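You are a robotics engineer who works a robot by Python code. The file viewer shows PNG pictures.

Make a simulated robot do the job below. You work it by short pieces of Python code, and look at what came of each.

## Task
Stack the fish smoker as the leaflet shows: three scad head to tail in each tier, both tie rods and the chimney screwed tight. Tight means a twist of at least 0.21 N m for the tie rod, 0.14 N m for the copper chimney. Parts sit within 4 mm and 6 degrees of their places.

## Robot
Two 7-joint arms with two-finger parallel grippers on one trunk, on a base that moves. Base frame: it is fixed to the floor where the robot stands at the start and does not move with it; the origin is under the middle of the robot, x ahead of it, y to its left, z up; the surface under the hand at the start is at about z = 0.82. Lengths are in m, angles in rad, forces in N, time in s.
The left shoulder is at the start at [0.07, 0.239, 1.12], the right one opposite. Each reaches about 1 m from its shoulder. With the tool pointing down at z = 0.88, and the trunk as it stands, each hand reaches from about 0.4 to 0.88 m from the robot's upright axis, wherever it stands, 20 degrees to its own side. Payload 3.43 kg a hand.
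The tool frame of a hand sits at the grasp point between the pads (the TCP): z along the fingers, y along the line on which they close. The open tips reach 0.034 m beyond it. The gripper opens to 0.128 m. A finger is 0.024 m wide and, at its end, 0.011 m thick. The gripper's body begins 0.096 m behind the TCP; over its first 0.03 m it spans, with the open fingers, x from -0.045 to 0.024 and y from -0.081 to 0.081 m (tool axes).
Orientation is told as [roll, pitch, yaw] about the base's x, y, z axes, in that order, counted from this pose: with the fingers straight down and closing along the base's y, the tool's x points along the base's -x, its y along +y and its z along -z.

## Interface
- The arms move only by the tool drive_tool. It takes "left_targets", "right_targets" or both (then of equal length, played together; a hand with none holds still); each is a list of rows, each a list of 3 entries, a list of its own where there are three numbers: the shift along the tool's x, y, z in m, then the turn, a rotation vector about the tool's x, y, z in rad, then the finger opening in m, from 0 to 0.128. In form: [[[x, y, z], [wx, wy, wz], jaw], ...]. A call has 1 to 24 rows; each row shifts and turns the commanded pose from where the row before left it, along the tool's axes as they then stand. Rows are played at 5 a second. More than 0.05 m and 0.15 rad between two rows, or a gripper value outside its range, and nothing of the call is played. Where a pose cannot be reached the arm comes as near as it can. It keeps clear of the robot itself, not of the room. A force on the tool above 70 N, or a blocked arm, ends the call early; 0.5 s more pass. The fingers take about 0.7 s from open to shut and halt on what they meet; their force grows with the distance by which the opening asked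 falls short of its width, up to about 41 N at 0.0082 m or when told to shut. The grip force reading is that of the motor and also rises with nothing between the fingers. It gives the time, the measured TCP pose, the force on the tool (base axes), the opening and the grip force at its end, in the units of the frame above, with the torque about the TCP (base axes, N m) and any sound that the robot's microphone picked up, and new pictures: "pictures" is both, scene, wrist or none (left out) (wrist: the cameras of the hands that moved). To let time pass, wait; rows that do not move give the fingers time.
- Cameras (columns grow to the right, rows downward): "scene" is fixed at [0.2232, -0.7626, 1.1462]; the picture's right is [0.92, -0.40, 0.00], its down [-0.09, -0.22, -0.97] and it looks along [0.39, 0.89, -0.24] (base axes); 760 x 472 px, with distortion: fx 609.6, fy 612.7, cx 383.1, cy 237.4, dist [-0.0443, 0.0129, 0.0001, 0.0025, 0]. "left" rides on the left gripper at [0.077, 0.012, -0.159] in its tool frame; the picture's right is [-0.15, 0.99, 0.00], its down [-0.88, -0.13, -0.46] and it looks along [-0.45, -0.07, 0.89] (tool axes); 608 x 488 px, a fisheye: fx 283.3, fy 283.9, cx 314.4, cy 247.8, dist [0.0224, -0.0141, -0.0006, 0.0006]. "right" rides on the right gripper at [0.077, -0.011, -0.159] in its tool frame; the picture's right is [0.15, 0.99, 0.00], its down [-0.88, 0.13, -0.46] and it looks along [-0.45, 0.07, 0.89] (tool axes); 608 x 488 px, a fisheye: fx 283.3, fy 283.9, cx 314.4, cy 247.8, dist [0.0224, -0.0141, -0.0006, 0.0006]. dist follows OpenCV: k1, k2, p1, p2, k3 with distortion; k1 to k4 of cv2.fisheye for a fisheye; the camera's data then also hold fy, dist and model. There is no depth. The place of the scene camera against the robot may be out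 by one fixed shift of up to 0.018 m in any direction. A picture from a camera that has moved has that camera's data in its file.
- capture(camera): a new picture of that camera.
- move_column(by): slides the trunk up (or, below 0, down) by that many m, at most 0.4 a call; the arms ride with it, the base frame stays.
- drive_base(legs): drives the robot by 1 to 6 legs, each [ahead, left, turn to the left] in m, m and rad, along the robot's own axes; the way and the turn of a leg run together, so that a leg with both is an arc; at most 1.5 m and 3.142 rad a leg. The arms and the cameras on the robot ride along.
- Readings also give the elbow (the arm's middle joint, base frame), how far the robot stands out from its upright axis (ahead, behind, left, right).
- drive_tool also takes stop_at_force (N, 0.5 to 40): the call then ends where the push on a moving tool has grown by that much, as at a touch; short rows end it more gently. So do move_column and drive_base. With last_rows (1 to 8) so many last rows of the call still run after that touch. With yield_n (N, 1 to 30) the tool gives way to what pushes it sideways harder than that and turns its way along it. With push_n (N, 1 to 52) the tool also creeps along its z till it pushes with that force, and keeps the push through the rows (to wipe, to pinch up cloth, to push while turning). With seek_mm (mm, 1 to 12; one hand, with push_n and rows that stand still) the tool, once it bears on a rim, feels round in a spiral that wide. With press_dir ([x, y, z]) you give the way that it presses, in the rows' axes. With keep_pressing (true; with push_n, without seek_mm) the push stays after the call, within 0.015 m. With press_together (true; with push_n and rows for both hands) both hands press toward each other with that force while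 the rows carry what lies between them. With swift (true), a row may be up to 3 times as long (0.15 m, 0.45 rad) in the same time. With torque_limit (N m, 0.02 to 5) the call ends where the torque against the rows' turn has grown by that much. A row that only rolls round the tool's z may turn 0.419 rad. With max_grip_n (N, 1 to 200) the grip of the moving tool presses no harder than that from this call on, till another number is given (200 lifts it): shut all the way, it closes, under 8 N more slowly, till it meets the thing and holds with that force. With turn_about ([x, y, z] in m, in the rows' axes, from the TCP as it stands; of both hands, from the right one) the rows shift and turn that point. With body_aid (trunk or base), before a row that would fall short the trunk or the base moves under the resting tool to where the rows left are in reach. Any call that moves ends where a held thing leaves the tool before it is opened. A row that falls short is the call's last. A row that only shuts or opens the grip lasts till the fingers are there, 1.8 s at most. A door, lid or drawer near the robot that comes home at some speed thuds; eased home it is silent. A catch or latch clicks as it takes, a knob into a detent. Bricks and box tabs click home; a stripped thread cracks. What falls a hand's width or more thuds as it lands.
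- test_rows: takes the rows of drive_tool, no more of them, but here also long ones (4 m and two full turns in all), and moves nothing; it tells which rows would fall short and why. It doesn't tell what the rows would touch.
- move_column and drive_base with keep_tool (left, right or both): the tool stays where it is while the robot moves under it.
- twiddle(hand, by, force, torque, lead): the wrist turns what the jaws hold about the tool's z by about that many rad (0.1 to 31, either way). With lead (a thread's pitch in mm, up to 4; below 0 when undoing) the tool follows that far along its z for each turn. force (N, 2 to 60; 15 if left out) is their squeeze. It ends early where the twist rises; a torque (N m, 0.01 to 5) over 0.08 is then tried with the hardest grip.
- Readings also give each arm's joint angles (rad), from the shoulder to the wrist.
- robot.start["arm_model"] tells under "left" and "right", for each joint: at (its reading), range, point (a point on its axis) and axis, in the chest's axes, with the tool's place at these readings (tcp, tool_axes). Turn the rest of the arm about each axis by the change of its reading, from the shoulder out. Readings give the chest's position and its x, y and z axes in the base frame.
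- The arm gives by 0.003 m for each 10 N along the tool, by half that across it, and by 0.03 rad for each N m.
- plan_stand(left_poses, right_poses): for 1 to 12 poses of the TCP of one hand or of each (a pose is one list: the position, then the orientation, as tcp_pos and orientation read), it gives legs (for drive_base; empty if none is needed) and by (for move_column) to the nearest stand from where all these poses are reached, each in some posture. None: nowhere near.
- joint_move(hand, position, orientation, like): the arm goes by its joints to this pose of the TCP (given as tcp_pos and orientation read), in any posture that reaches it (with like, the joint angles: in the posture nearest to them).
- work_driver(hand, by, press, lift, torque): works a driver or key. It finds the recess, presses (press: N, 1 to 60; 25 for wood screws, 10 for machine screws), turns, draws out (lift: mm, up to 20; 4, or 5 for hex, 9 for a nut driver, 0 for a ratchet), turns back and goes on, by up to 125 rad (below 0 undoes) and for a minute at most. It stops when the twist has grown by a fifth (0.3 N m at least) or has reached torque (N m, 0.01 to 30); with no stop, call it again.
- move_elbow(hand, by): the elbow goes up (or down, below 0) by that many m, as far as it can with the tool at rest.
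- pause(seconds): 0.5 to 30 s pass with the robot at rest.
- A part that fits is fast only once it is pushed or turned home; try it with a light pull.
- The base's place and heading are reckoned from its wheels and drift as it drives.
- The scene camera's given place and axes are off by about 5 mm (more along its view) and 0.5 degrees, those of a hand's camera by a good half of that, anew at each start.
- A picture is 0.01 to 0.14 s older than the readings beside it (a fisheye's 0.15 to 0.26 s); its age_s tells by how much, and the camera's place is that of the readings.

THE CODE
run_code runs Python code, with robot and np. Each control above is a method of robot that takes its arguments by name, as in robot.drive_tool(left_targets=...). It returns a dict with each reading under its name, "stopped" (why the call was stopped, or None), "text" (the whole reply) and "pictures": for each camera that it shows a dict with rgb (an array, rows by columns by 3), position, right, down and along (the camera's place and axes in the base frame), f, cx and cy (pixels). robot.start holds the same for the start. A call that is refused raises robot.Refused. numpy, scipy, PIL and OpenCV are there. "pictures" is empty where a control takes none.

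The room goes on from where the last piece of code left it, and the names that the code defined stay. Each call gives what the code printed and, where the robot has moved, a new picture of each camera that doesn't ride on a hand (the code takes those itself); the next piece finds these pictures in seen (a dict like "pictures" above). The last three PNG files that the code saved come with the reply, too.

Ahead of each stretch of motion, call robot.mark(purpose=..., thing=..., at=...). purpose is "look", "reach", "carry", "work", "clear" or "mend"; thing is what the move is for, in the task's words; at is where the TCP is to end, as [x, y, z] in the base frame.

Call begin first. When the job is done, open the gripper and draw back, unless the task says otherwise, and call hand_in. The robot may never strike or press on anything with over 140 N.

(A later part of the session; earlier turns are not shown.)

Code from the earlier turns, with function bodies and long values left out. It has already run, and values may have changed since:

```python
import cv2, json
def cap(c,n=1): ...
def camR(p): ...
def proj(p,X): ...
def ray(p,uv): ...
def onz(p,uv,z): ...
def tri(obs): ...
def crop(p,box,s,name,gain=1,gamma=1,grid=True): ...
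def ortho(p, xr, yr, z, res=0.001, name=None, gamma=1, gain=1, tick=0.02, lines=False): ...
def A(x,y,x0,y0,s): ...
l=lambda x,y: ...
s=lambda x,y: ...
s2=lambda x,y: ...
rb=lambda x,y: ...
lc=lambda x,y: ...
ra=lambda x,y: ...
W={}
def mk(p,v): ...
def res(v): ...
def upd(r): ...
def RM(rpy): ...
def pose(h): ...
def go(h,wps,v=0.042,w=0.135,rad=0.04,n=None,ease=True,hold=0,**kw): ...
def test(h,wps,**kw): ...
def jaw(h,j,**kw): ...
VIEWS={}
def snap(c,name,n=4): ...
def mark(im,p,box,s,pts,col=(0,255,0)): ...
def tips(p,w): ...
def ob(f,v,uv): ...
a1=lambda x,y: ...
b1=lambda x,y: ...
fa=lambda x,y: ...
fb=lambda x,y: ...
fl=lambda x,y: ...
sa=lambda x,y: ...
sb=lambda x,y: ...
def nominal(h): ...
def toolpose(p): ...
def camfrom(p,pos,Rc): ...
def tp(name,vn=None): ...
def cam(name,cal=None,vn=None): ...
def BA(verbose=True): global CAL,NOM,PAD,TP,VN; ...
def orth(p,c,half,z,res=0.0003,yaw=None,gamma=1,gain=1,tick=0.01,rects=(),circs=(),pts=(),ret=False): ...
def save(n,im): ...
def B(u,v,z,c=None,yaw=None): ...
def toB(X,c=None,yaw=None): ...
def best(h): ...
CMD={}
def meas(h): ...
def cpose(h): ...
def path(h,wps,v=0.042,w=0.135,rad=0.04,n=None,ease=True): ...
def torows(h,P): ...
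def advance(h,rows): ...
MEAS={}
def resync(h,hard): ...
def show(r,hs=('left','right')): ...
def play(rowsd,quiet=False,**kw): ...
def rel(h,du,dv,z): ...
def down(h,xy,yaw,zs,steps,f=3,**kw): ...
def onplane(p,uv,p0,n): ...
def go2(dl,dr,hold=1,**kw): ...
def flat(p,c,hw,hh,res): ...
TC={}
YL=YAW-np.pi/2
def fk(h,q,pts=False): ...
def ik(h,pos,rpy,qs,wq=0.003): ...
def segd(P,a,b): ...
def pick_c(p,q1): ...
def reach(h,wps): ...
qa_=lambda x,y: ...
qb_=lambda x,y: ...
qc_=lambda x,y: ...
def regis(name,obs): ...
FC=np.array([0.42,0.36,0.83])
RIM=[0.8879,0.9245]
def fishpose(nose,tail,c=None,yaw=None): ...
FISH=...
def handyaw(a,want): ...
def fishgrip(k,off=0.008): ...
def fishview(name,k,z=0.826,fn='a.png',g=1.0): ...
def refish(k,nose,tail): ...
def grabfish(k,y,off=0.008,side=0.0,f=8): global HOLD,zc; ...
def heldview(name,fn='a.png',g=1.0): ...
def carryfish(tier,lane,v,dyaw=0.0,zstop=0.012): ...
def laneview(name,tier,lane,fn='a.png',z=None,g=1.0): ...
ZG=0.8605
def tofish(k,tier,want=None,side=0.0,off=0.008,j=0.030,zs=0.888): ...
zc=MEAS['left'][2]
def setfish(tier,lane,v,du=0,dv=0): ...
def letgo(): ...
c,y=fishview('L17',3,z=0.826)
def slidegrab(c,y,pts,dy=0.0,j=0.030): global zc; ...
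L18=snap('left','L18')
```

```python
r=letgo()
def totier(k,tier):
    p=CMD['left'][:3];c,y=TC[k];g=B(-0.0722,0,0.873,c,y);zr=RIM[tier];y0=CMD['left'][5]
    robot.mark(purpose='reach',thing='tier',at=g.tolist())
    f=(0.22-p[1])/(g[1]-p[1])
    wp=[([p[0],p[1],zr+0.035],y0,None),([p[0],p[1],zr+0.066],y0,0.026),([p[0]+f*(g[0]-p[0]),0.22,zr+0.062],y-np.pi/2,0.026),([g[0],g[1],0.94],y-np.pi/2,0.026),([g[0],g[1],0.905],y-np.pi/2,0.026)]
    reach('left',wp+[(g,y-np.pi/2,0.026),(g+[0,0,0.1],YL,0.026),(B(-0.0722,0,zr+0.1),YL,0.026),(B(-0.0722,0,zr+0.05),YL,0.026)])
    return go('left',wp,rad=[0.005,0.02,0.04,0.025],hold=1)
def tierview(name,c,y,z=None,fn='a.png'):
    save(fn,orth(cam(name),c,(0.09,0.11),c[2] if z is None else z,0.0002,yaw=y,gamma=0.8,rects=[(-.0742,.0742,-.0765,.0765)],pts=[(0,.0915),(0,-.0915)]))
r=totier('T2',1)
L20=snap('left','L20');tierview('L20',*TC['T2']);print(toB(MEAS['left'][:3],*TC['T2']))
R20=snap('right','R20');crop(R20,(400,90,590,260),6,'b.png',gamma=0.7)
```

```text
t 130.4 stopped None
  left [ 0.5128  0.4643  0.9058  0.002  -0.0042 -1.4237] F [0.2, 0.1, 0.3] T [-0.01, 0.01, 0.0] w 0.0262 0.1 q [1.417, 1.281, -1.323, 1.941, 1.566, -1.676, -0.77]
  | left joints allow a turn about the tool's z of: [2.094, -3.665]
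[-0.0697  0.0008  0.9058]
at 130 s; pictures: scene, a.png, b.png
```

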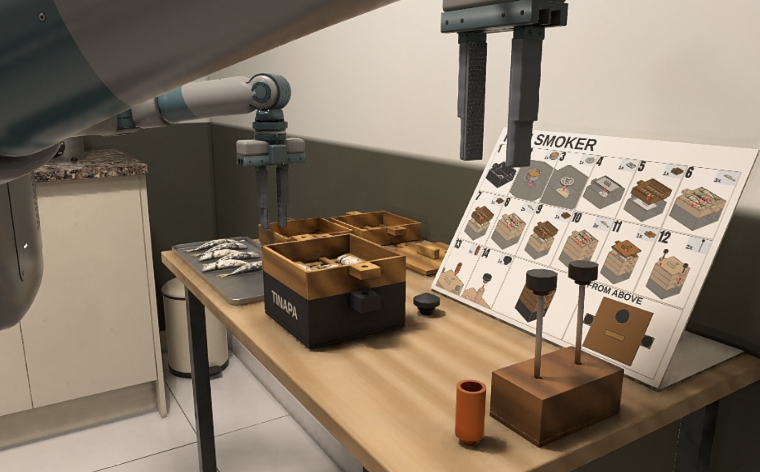

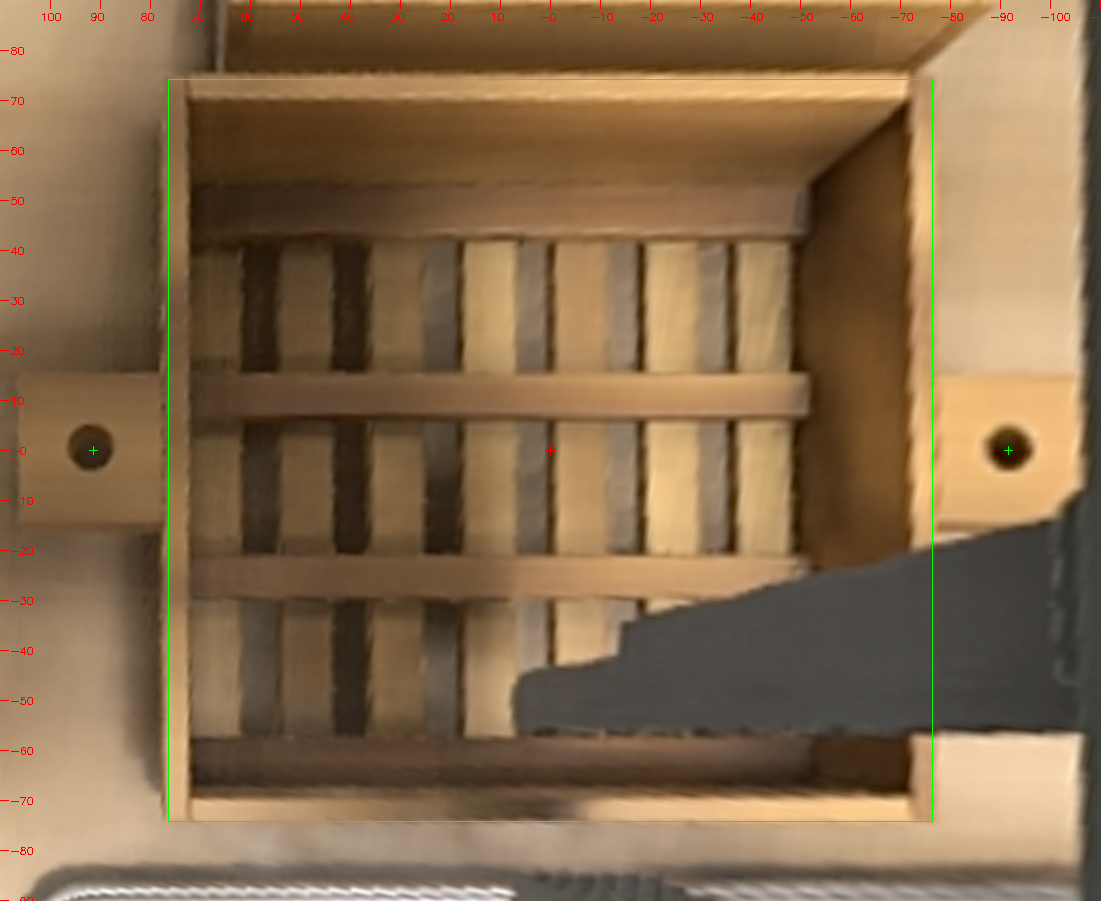

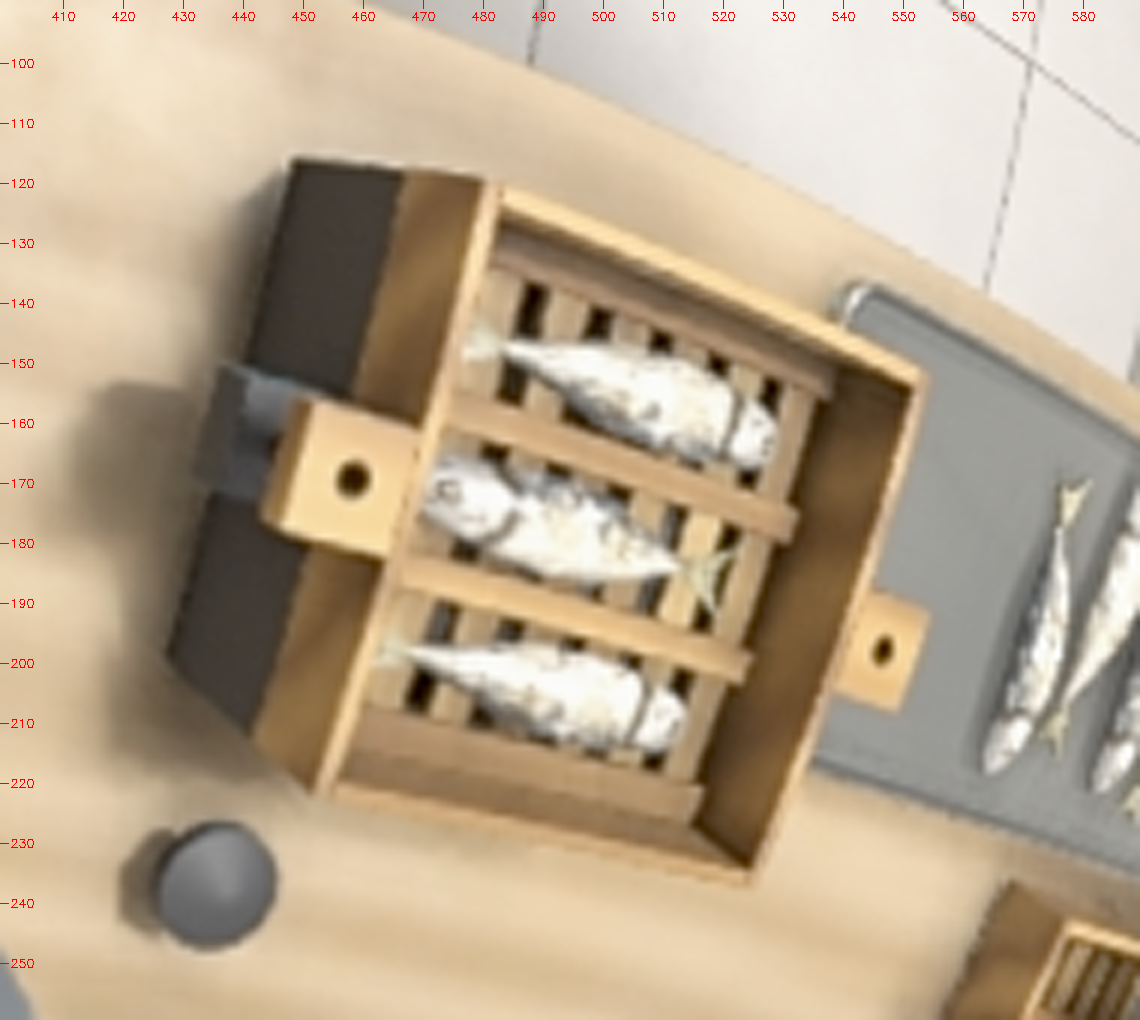

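```python
def grabtier(k,du=0,dv=0):
    global zc
    c,y=TC[k];g=B(-0.0722+du,dv,0.873,c,y)
    robot.mark(purpose='reach',thing='tier',at=g.tolist())
    r=down('left',g,y-np.pi/2,[0.873],[0.011],f=5)
    assert not r['stopped']
    r=jaw('left',0.0,max_grip_n=200);zc=MEAS['left'][2]
    assert 0.002<r['left_width']<0.006
    return toB(MEAS['left'][:3],c,y)
def carrytier(tier,v=0.0):
    zr=RIM[tier];p=CMD['left'][:3];zs=zr+0.0366+zc-0.8599;tg=B(-0.0722,v,zs)
    robot.mark(purpose='carry',thing='tier',at=tg.tolist())
    zt=zs+0.035;yy=0.27;f=(p[1]-yy)/(p[1]-tg[1])
    wp=[([p[0],p[1],0.945],None,None),([p[0]+f*(tg[0]-p[0]),yy,zt+0.008],YL,None),(B(-0.0722,v,zt),YL,None),(B(-0.0722,v,zs+0.012),YL,None)]
    reach('left',wp)
    return go('left',wp,v=0.038,rad=[0.03,0.03,0.015],hold=1)
o=grabtier('T2',0.0005,0.0);print(o)
L21=snap('left','L21',2)
r=carrytier(1,o[1]-0.0002)
L22=snap('left','L22');R21=snap('right','R21');S8=snap('scene','S8')
def stackviews(Ln,Rn,Sn,tier):
    zt=0.8599+MEAS['left'][2]-zc;print('rim',zt,toB(MEAS['left'][:3]),toB(CMD['left'][:3]))
    save('a.png',np.hstack([orth(cam(Ln),B(0,0.08,0),(0.085,0.035),z,0.00015,gamma=0.7,rects=[(-.0742,.0742,-.1565,-.0035),(-.015,.015,-.0035,.0255)],pts=[(0,.0115)]) for z in (zt,RIM[tier])]))
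    crop(VIEWS[Rn],(400,90,608,280),6,'b.png',gamma=0.7)
    crop(VIEWS[Sn],(250,160,420,320),7,'c.png',gamma=0.7)
stackviews('L22','R21','S8',1)
```

```text
t 132.3 stopped None
  left [ 0.5107  0.4631  0.8732  0.0004 -0.0048 -1.4234] F [0.1, 0.3, -0.4] T [0.02, -0.04, -0.01] w 0.0262 0.1 q [1.36, 1.283, -1.342, 1.944, 1.524, -1.613, -0.77]
  | left joints allow a turn about the tool's z of: [2.094, -3.665]
t 132.9 stopped None
  left [ 0.5103  0.4635  0.873   0.0002 -0.005  -1.4218] F [0.25, -0.09, 0.7] T [0.02, -0.03, 0.02] w 0.0043 41.0 q [1.358, 1.285, -1.342, 1.944, 1.524, -1.611, -0.77]
  | left joints allow a turn about the tool's z of: [2.094, -3.665]
[-0.0723  0.0004  0.873 ]
t 137.3 stopped None
  left [ 0.4231  0.0342  0.9827 -0.0018 -0.0005 -1.413 ] F [0.0, 0.9, -1.8] T [0.0, 0.09, -0.03] w 0.0043 41.0 q [1.738, 0.379, -1.443, 2.19, 1.805, -1.632, 0.414]
  | left joints allow a turn about the tool's z of: [3.491, -3.491]
rim 0.9696403786111737 [-0.074  -0.0016  0.9827] [-0.0729 -0.0005  0.9848]
at 137 s; pictures: scene, a.png, b.png, c.png
```

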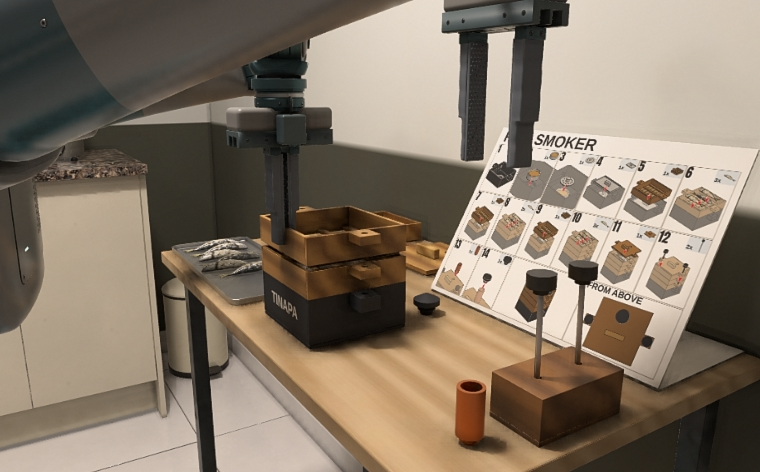

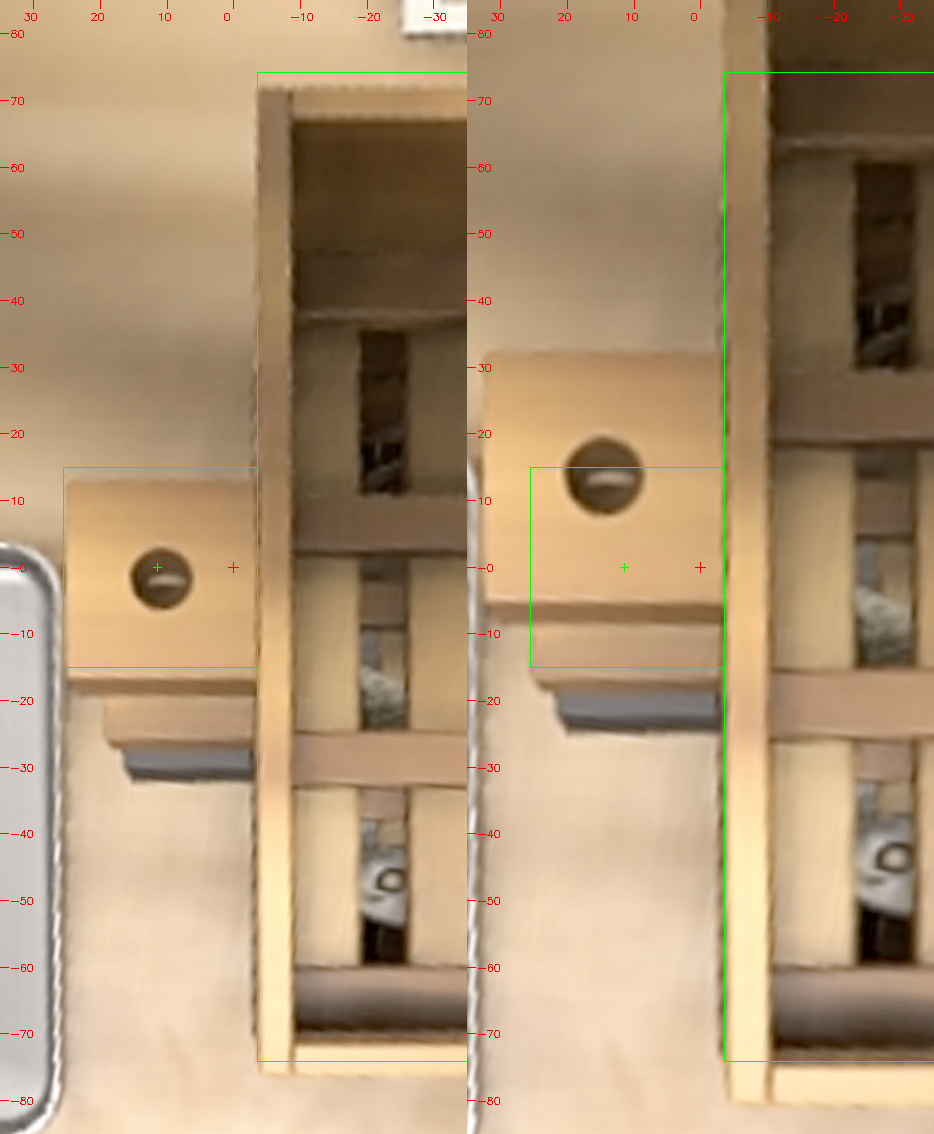

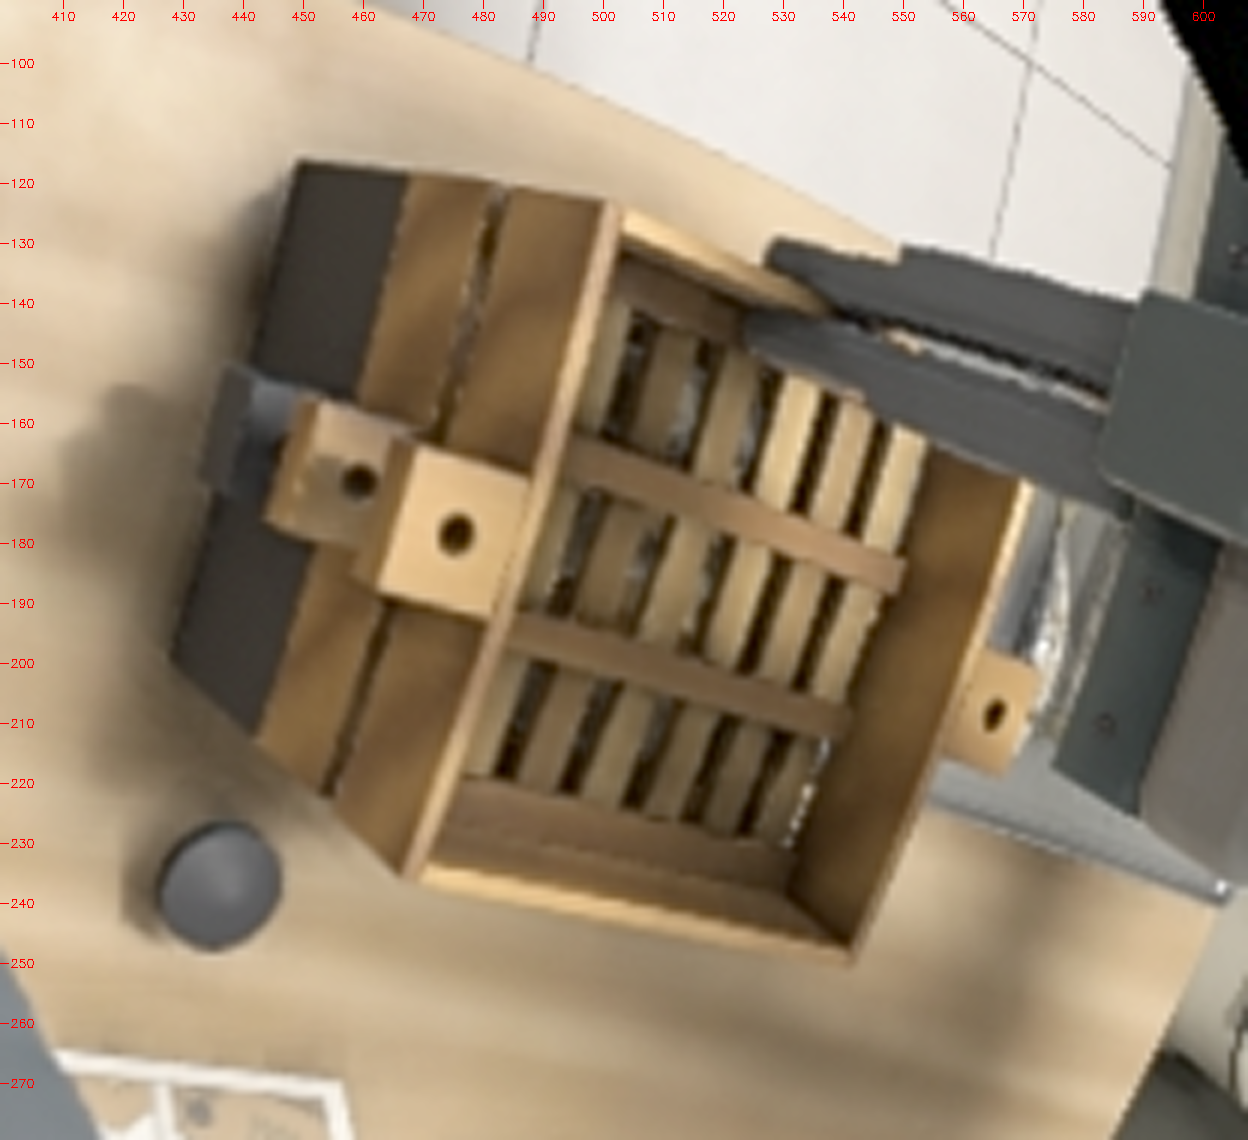

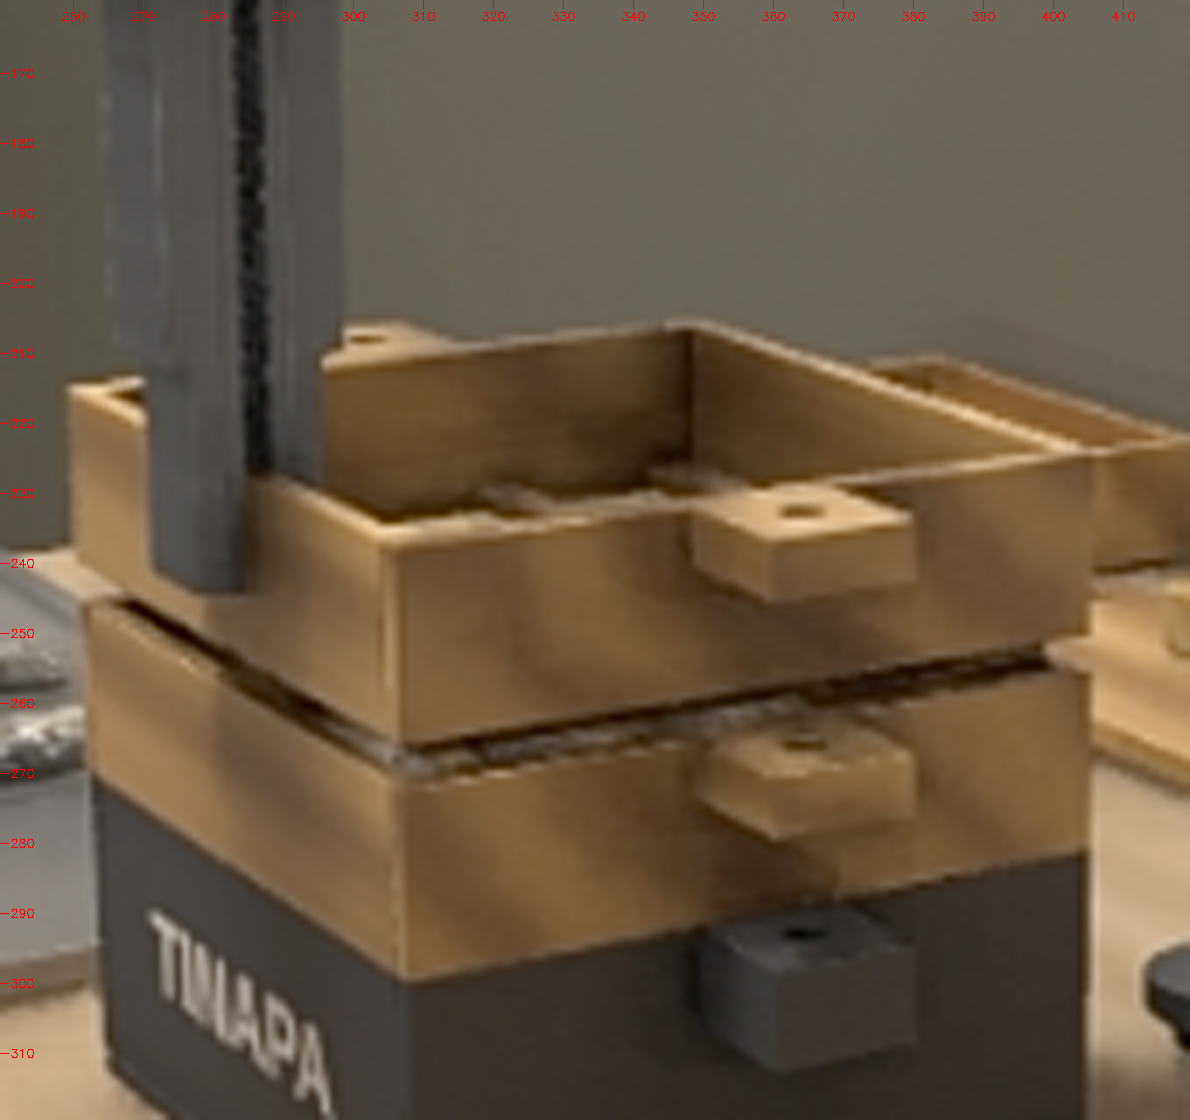

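```python
qc_=lambda x,y:A(x,y,250,160,7)
def regR(name,obs):
    regis(name,[(W[k],qb_(*xy)) for k,xy in obs.items()])
W['nearRb2']=onz(cam('R18'),qb_(296,159),0.8213);W['farRb2']=onz(cam('R18'),qb_(170,660),0.8213);W['capc2']=onz(cam('R18'),qb_(221,885),0.841)
regR('R21',dict(nearRb2=(296,159),farRb2=(170,660),capc2=(221,885)))
regR('R20',dict(nearRb2=(291,158),farRb2=(164,658),capc2=(216,884)))
Lc,Rc_,Sc=cam('L22'),cam('R21'),cam('S8')
Q={'T2holeL':[(Rc_,qb_(995,716)),(Sc,qc_(366,340))],'T2holeR':[(Rc_,qb_(456,535)),(Sc,qc_(798,511))],'T1holeR':[(Rc_,qb_(359,481)),(Sc,qc_(803,744))],
'T2nearR':[(Rc_,qb_(607,201)),(Sc,qc_(392,545))],'T2farR':[(Rc_,qb_(401,877)),(Sc,qc_(1095,452))]}
for k,o in Q.items():
    X,e=tri(o);print(k,toB(X),e)
print('T1 from R20',[toB(onz(cam('R20'),qb_(*xy),RIM[1])) for xy in((354,480),(883,651))])
```

```text
R21 reg [-0.0003  0.0002  0.      0.0003  0.0004  0.0002] [ 0.1  0.   0.1 -0.1  0.  -0.1]
R20 reg [-0.0004  0.0004  0.0002  0.0006  0.0004  0.0003] [ 0.1 -0.2  0.2  0.1  0.  -0. ]
T2holeL [-0.      0.095   0.9686] [array([ 0.1, -0. ]), array([0.1, 0. ])]
T2holeR [-0.0004 -0.091   0.9686] [array([ 0.5, -0.3]), array([0.6, 0.2])]
T1holeR [-0.0007 -0.092   0.9252] [array([ 0., -0.]), array([0., 0.])]
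T2nearR [-0.0751 -0.0762  0.9687] [array([ 0.2, -0.1]), array([0.2, 0.1])]
T2farR [ 0.0744 -0.0767  0.9684] [array([ 0.1, -0. ]), array([0.1, 0. ])]
T1 from R20 [array([-0.0005, -0.0913,  0.9245]), array([-0.0007,  0.0926,  0.9245])]
at 137 s; pictures: none, as the robot has not moved
```

```python
robot.mark(purpose='carry',thing='tier',at=B(-0.073,-0.0005,0.974).tolist())
r=down('left',B(-0.073,-0.0006,0),YL,[0.970],[0.0016],f=4)
print('rim',0.8599+MEAS['left'][2]-zc,toB(MEAS['left'][:3]))
S9=snap('scene','S9');crop(S9,(250,160,420,320),7,'c.png',gamma=0.7)
```

```text
t 139.1 stopped stopped in row 7 (left hand): the force on the tool changed by as much as was asked; the commanded pose now lies on the row's line, as far along as the tool got
  left [ 0.4253  0.0352  0.9779  0.0047 -0.0005 -1.4139] F [-0.4, 0.2, -0.6] T [-0.06, -0.01, 0.02] w 0.0043 41.3 q [1.731, 0.379, -1.45, 2.192, 1.791, -1.63, 0.414]
  | left joints allow a turn about the tool's z of: [3.316, -3.491]
  | stopped in row 7 (left hand): the force on the tool changed by as much as was asked; the commanded pose now lies on the row's line, as far along as the tool got
rim 0.964821684740199 [-0.0717 -0.001   0.9779]
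at 139 s; pictures: scene, c.png
```

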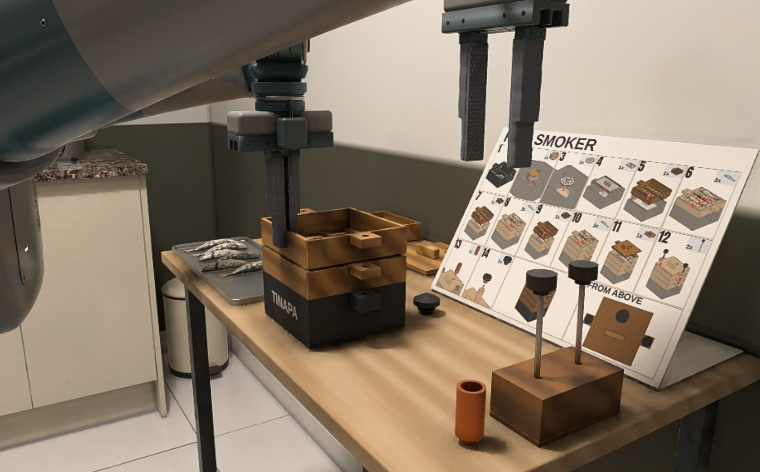

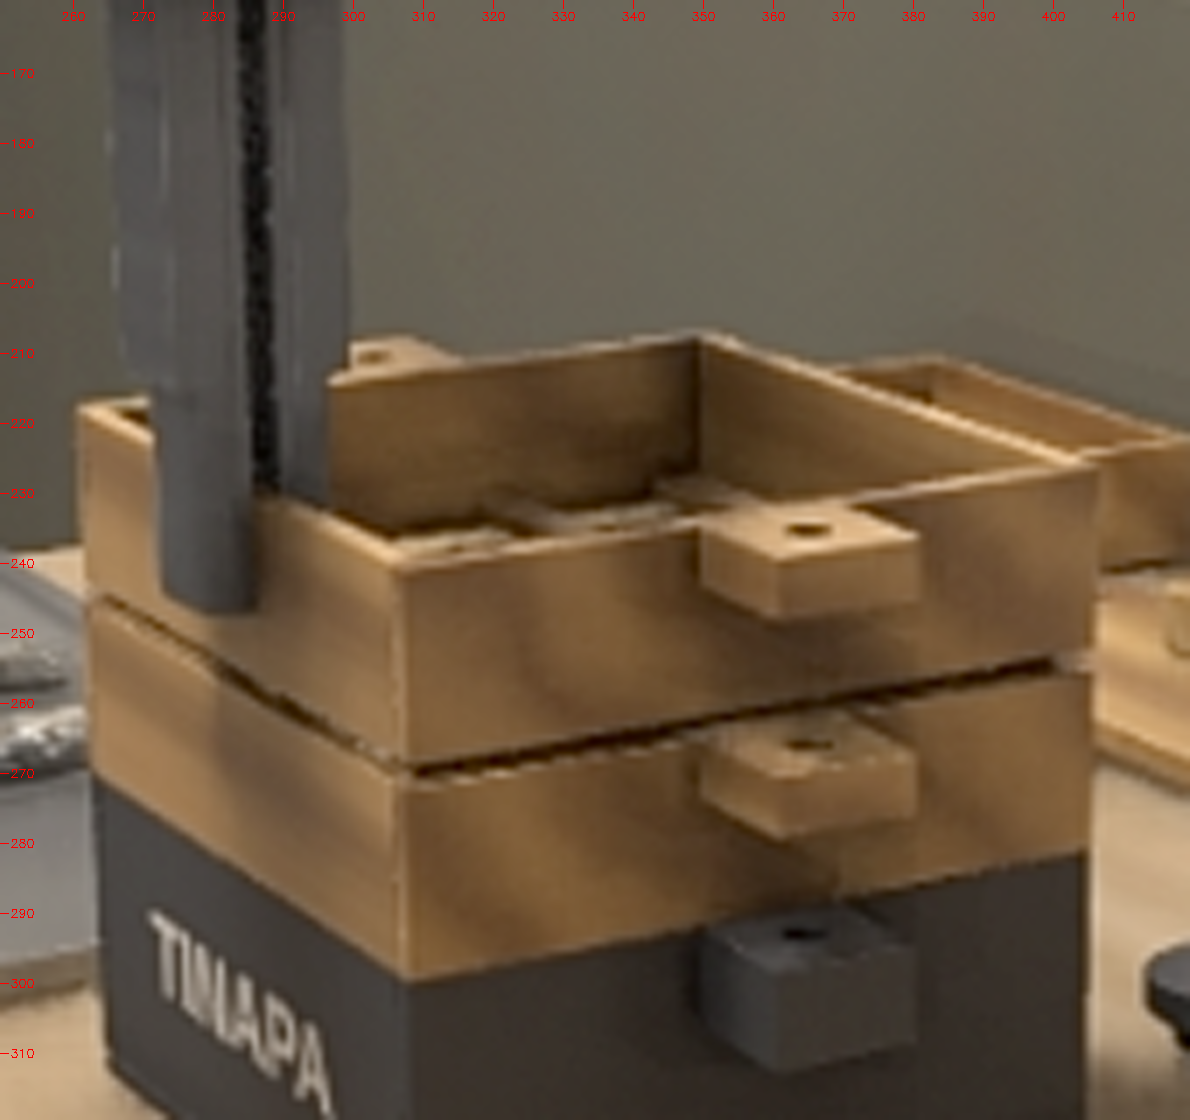

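```python
L23=snap('left','L23');R22=snap('right','R22');stackviews('L23','R22','S9',1)
def blob(p,uv,rad=4,dark=True):
    """centre of a dark hole near uv"""
    g=p['rgb'].astype(np.float32).mean(2);x0,y0=uv
    for it in range(3):
        X,Y=np.meshgrid(np.arange(-rad,rad+.01,.25),np.arange(-rad,rad+.01,.25))
        pa=cv2.remap(g,(X+x0).astype(np.float32),(Y+y0).astype(np.float32),cv2.INTER_CUBIC);m=X**2+Y**2<=rad**2
        ring=np.median(pa[m&(X**2+Y**2>(rad-1)**2)]);w=np.clip(ring-pa-0.3*(ring-pa[m].min()),0,0.35*(ring-pa[m].min()))*m
        x0+=(w*X).sum()/w.sum();y0+=(w*Y).sum()/w.sum()
    return np.array([x0,y0])
```

```text
rim 0.964821684740199 [-0.0717 -0.001   0.9779] [-0.0717 -0.001   0.9779]
at 139 s; pictures: a.png, b.png, c.png
```

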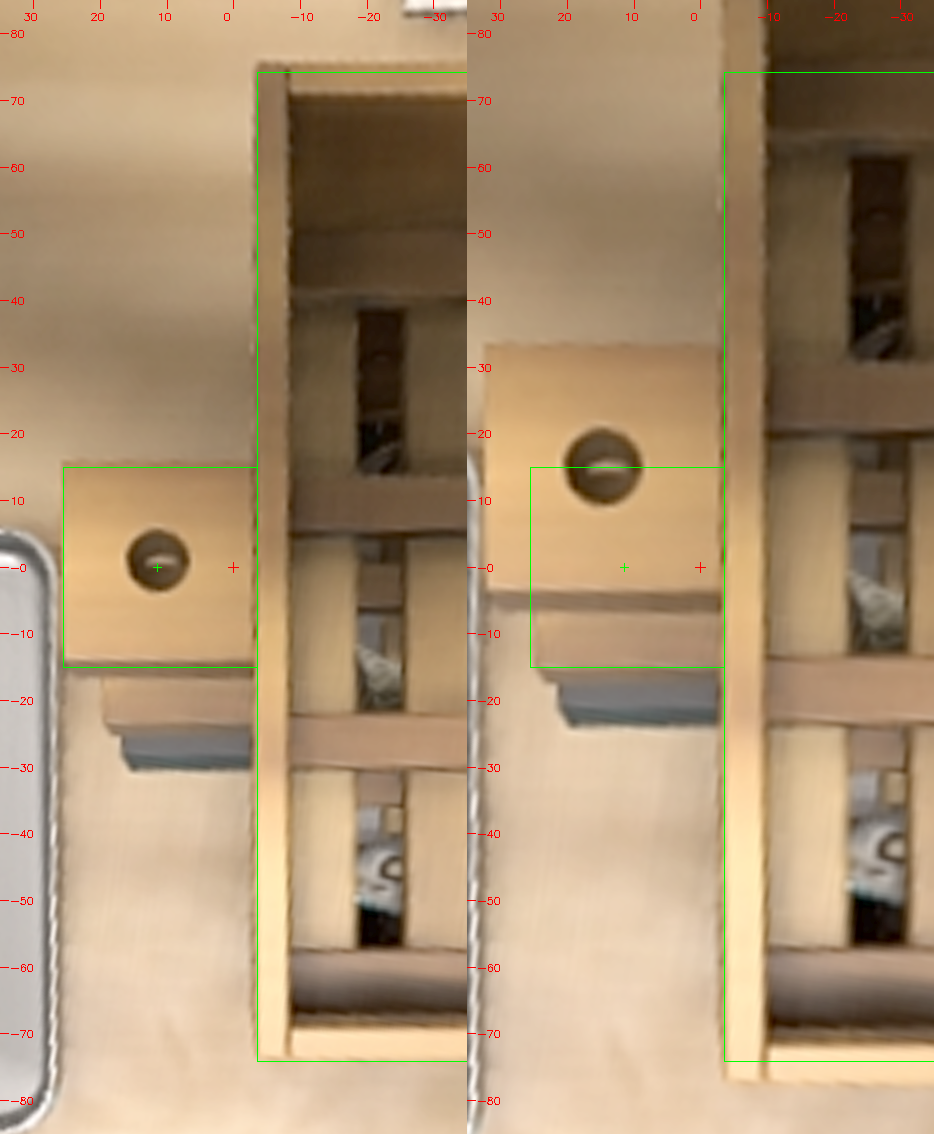

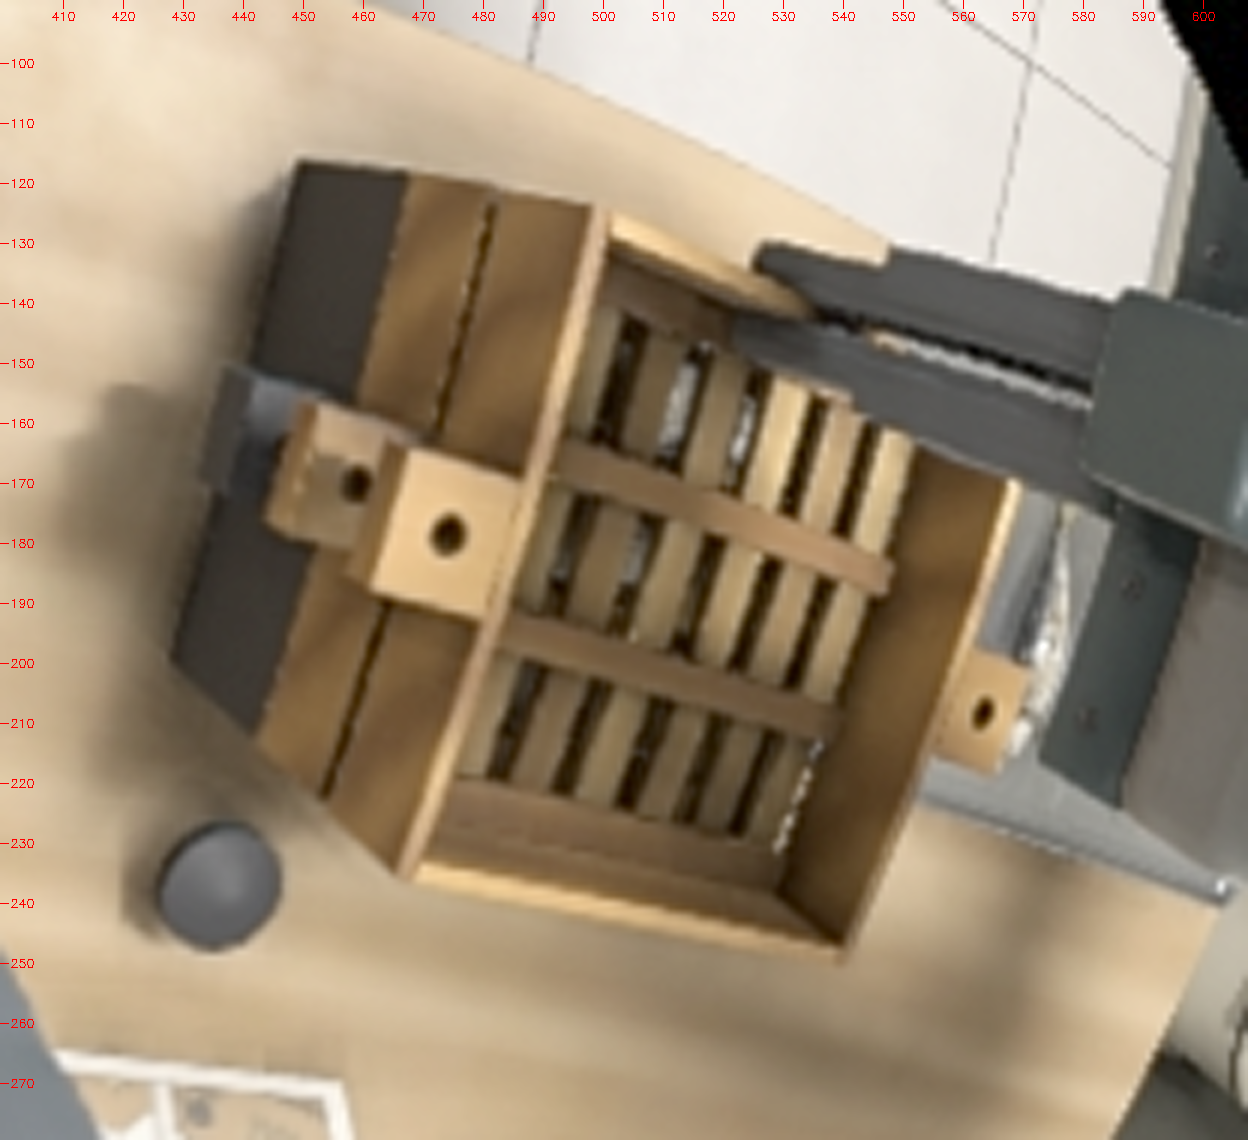

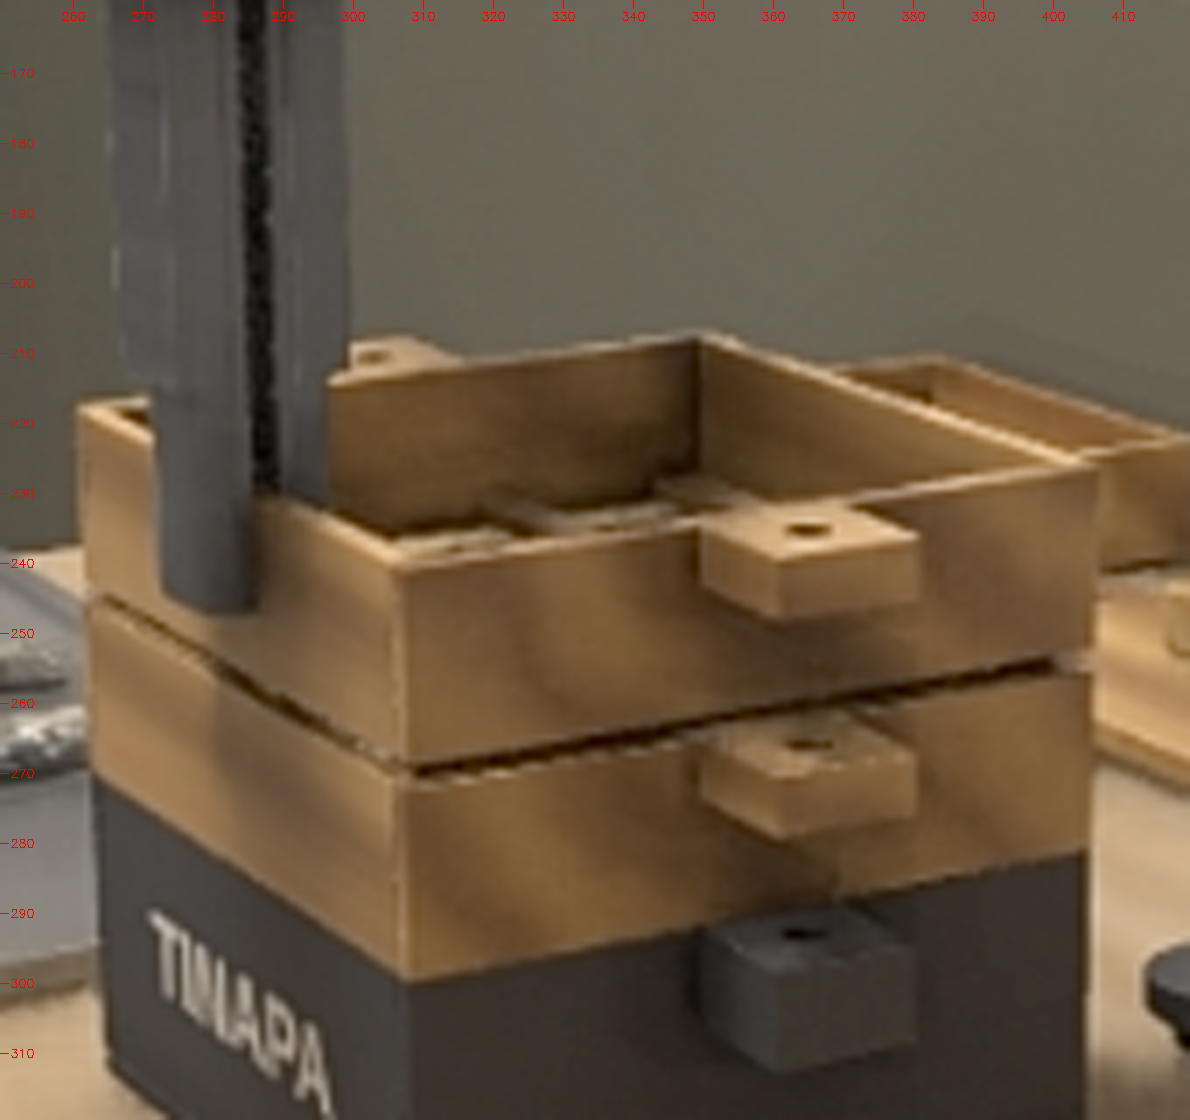

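```python
def reseat(du,dv,zend,f=4,dyaw=0):
    z0=CMD['left'][2]+0.0003;p=rel('left',du,dv,z0);o=CMD['left'][3:]+[0,0,dyaw]
    P=[np.r_[p,o,0]]*2+[np.r_[p[:2],z,o,0] for z in np.arange(z0-0.0015,zend,-0.0015)]
    r=play({'left':torows('left',P)},stop_at_force=f)
    print('rim',0.8599+MEAS['left'][2]-zc,toB(MEAS['left'][:3]));return r
r=reseat(-0.001,-0.0001,0.969)
S9=snap('scene','S9');crop(S9,(250,160,420,320),7,'c.png',gamma=0.7)
```

```text
t 141.1 stopped stopped in row 8 (left hand): the force on the tool changed by as much as was asked; the commanded pose now lies on the row's line, as far along as the tool got
  left [ 0.4247  0.0333  0.9749  0.0022 -0.0024 -1.4124] F [0.5, -0.4, -0.2] T [-0.07, 0.09, -0.02] w 0.0043 41.0 q [1.726, 0.379, -1.452, 2.194, 1.785, -1.627, 0.415]
  | left joints allow a turn about the tool's z of: [3.316, -3.491]
  | stopped in row 8 (left hand): the force on the tool changed by as much as was asked; the commanded pose now lies on the row's line, as far along as the tool got
rim 0.9617552572137901 [-0.0726 -0.0027  0.9749]
at 141 s; pictures: scene, c.png
```

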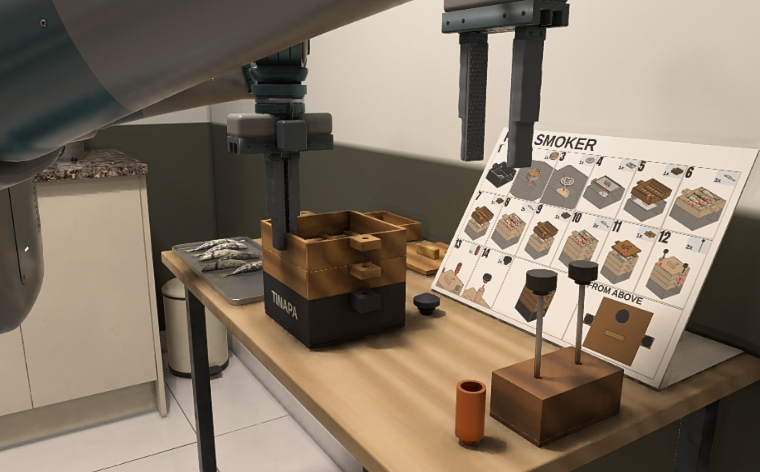

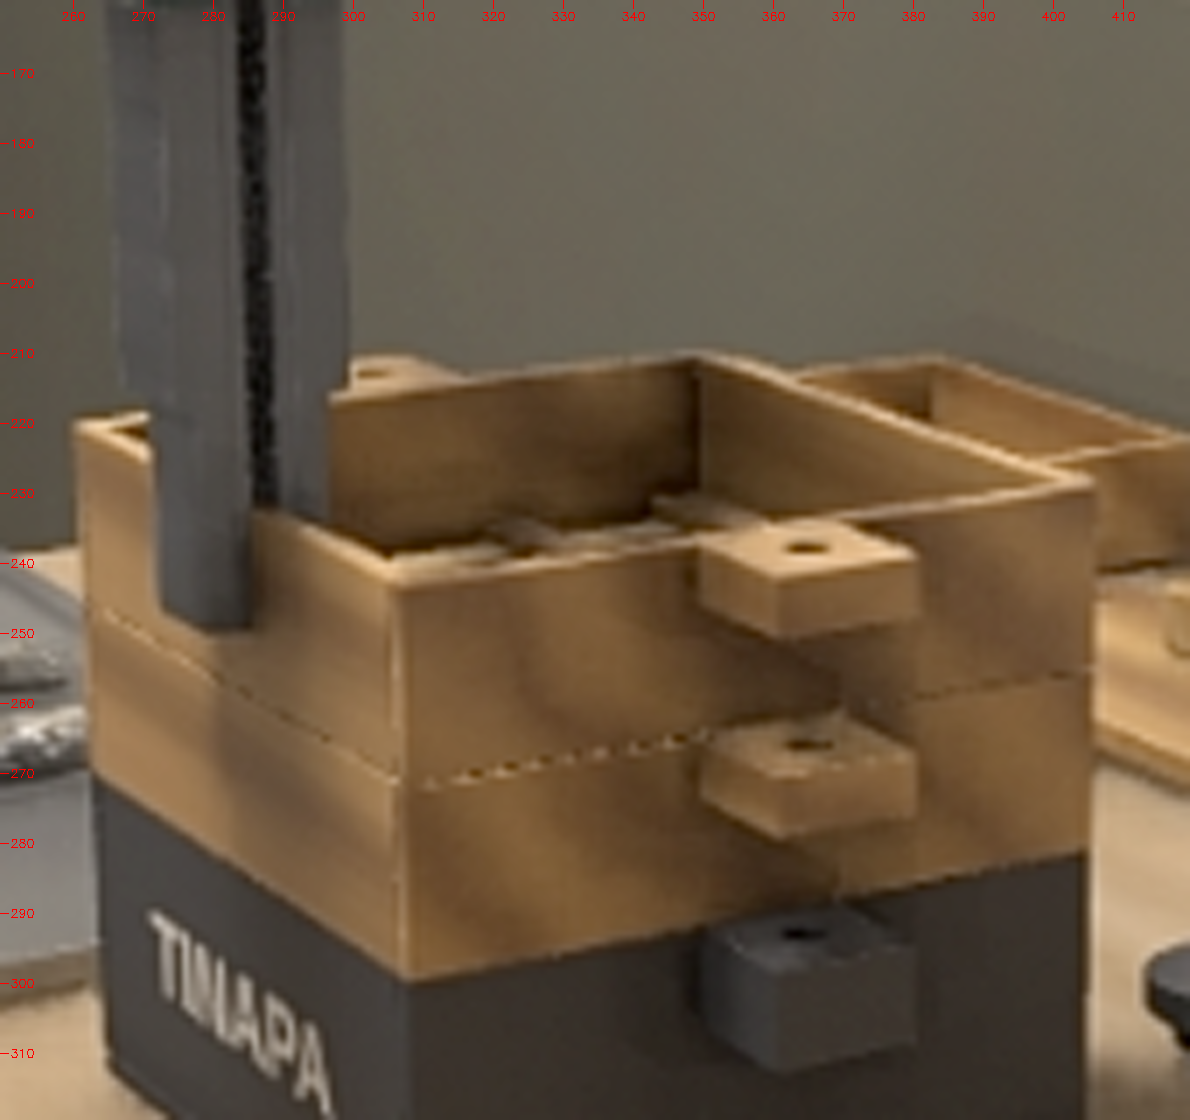

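```python
RIM=[0.8879,0.9245,0.9611]
def letgotier():
    robot.mark(purpose='clear',thing='tier',at=(CMD['left'][:3]+[0,0,0.045]).tolist())
    return play({'left':[[[0,0,0],[0,0,0],0.016]]},quiet=True)
r=letgotier()
L24=snap('left','L24',2)
save('b.png',orth(cam('L18'),FC,(0.085,0.12),0.826,0.0002,tick=0.01,pts=[toB(FISH[k][0]+s_*0.059*np.array([np.cos(FISH[k][1]),np.sin(FISH[k][1]),0]),FC)[:2] for k in(4,5,6,7) for s_ in(-1,1)]))
r=tofish(4,2,side=-0.001)
L25=snap('left','L25');c,y=fishview('L25',4,z=0.826);print(toB(MEAS['left'][:3],c,y),toB(CMD['left'][:3],c,y))
```

```text
t 146.0 stopped None
  left [ 0.4411  0.325   0.8899  0.0043 -0.0022  0.173 ] F [-0.5, 0.2, 0.5] T [0.03, -0.01, 0.0] w 0.0305 0.0 q [1.634, 1.157, -1.618, 2.316, 1.59, -1.564, 1.332]
  | left joints allow a turn about the tool's z of: [4.189, -1.571]
[ 0.0074 -0.0009  0.8899] [ 0.0078 -0.001   0.8888]
at 146 s; pictures: scene, b.png, a.png
```

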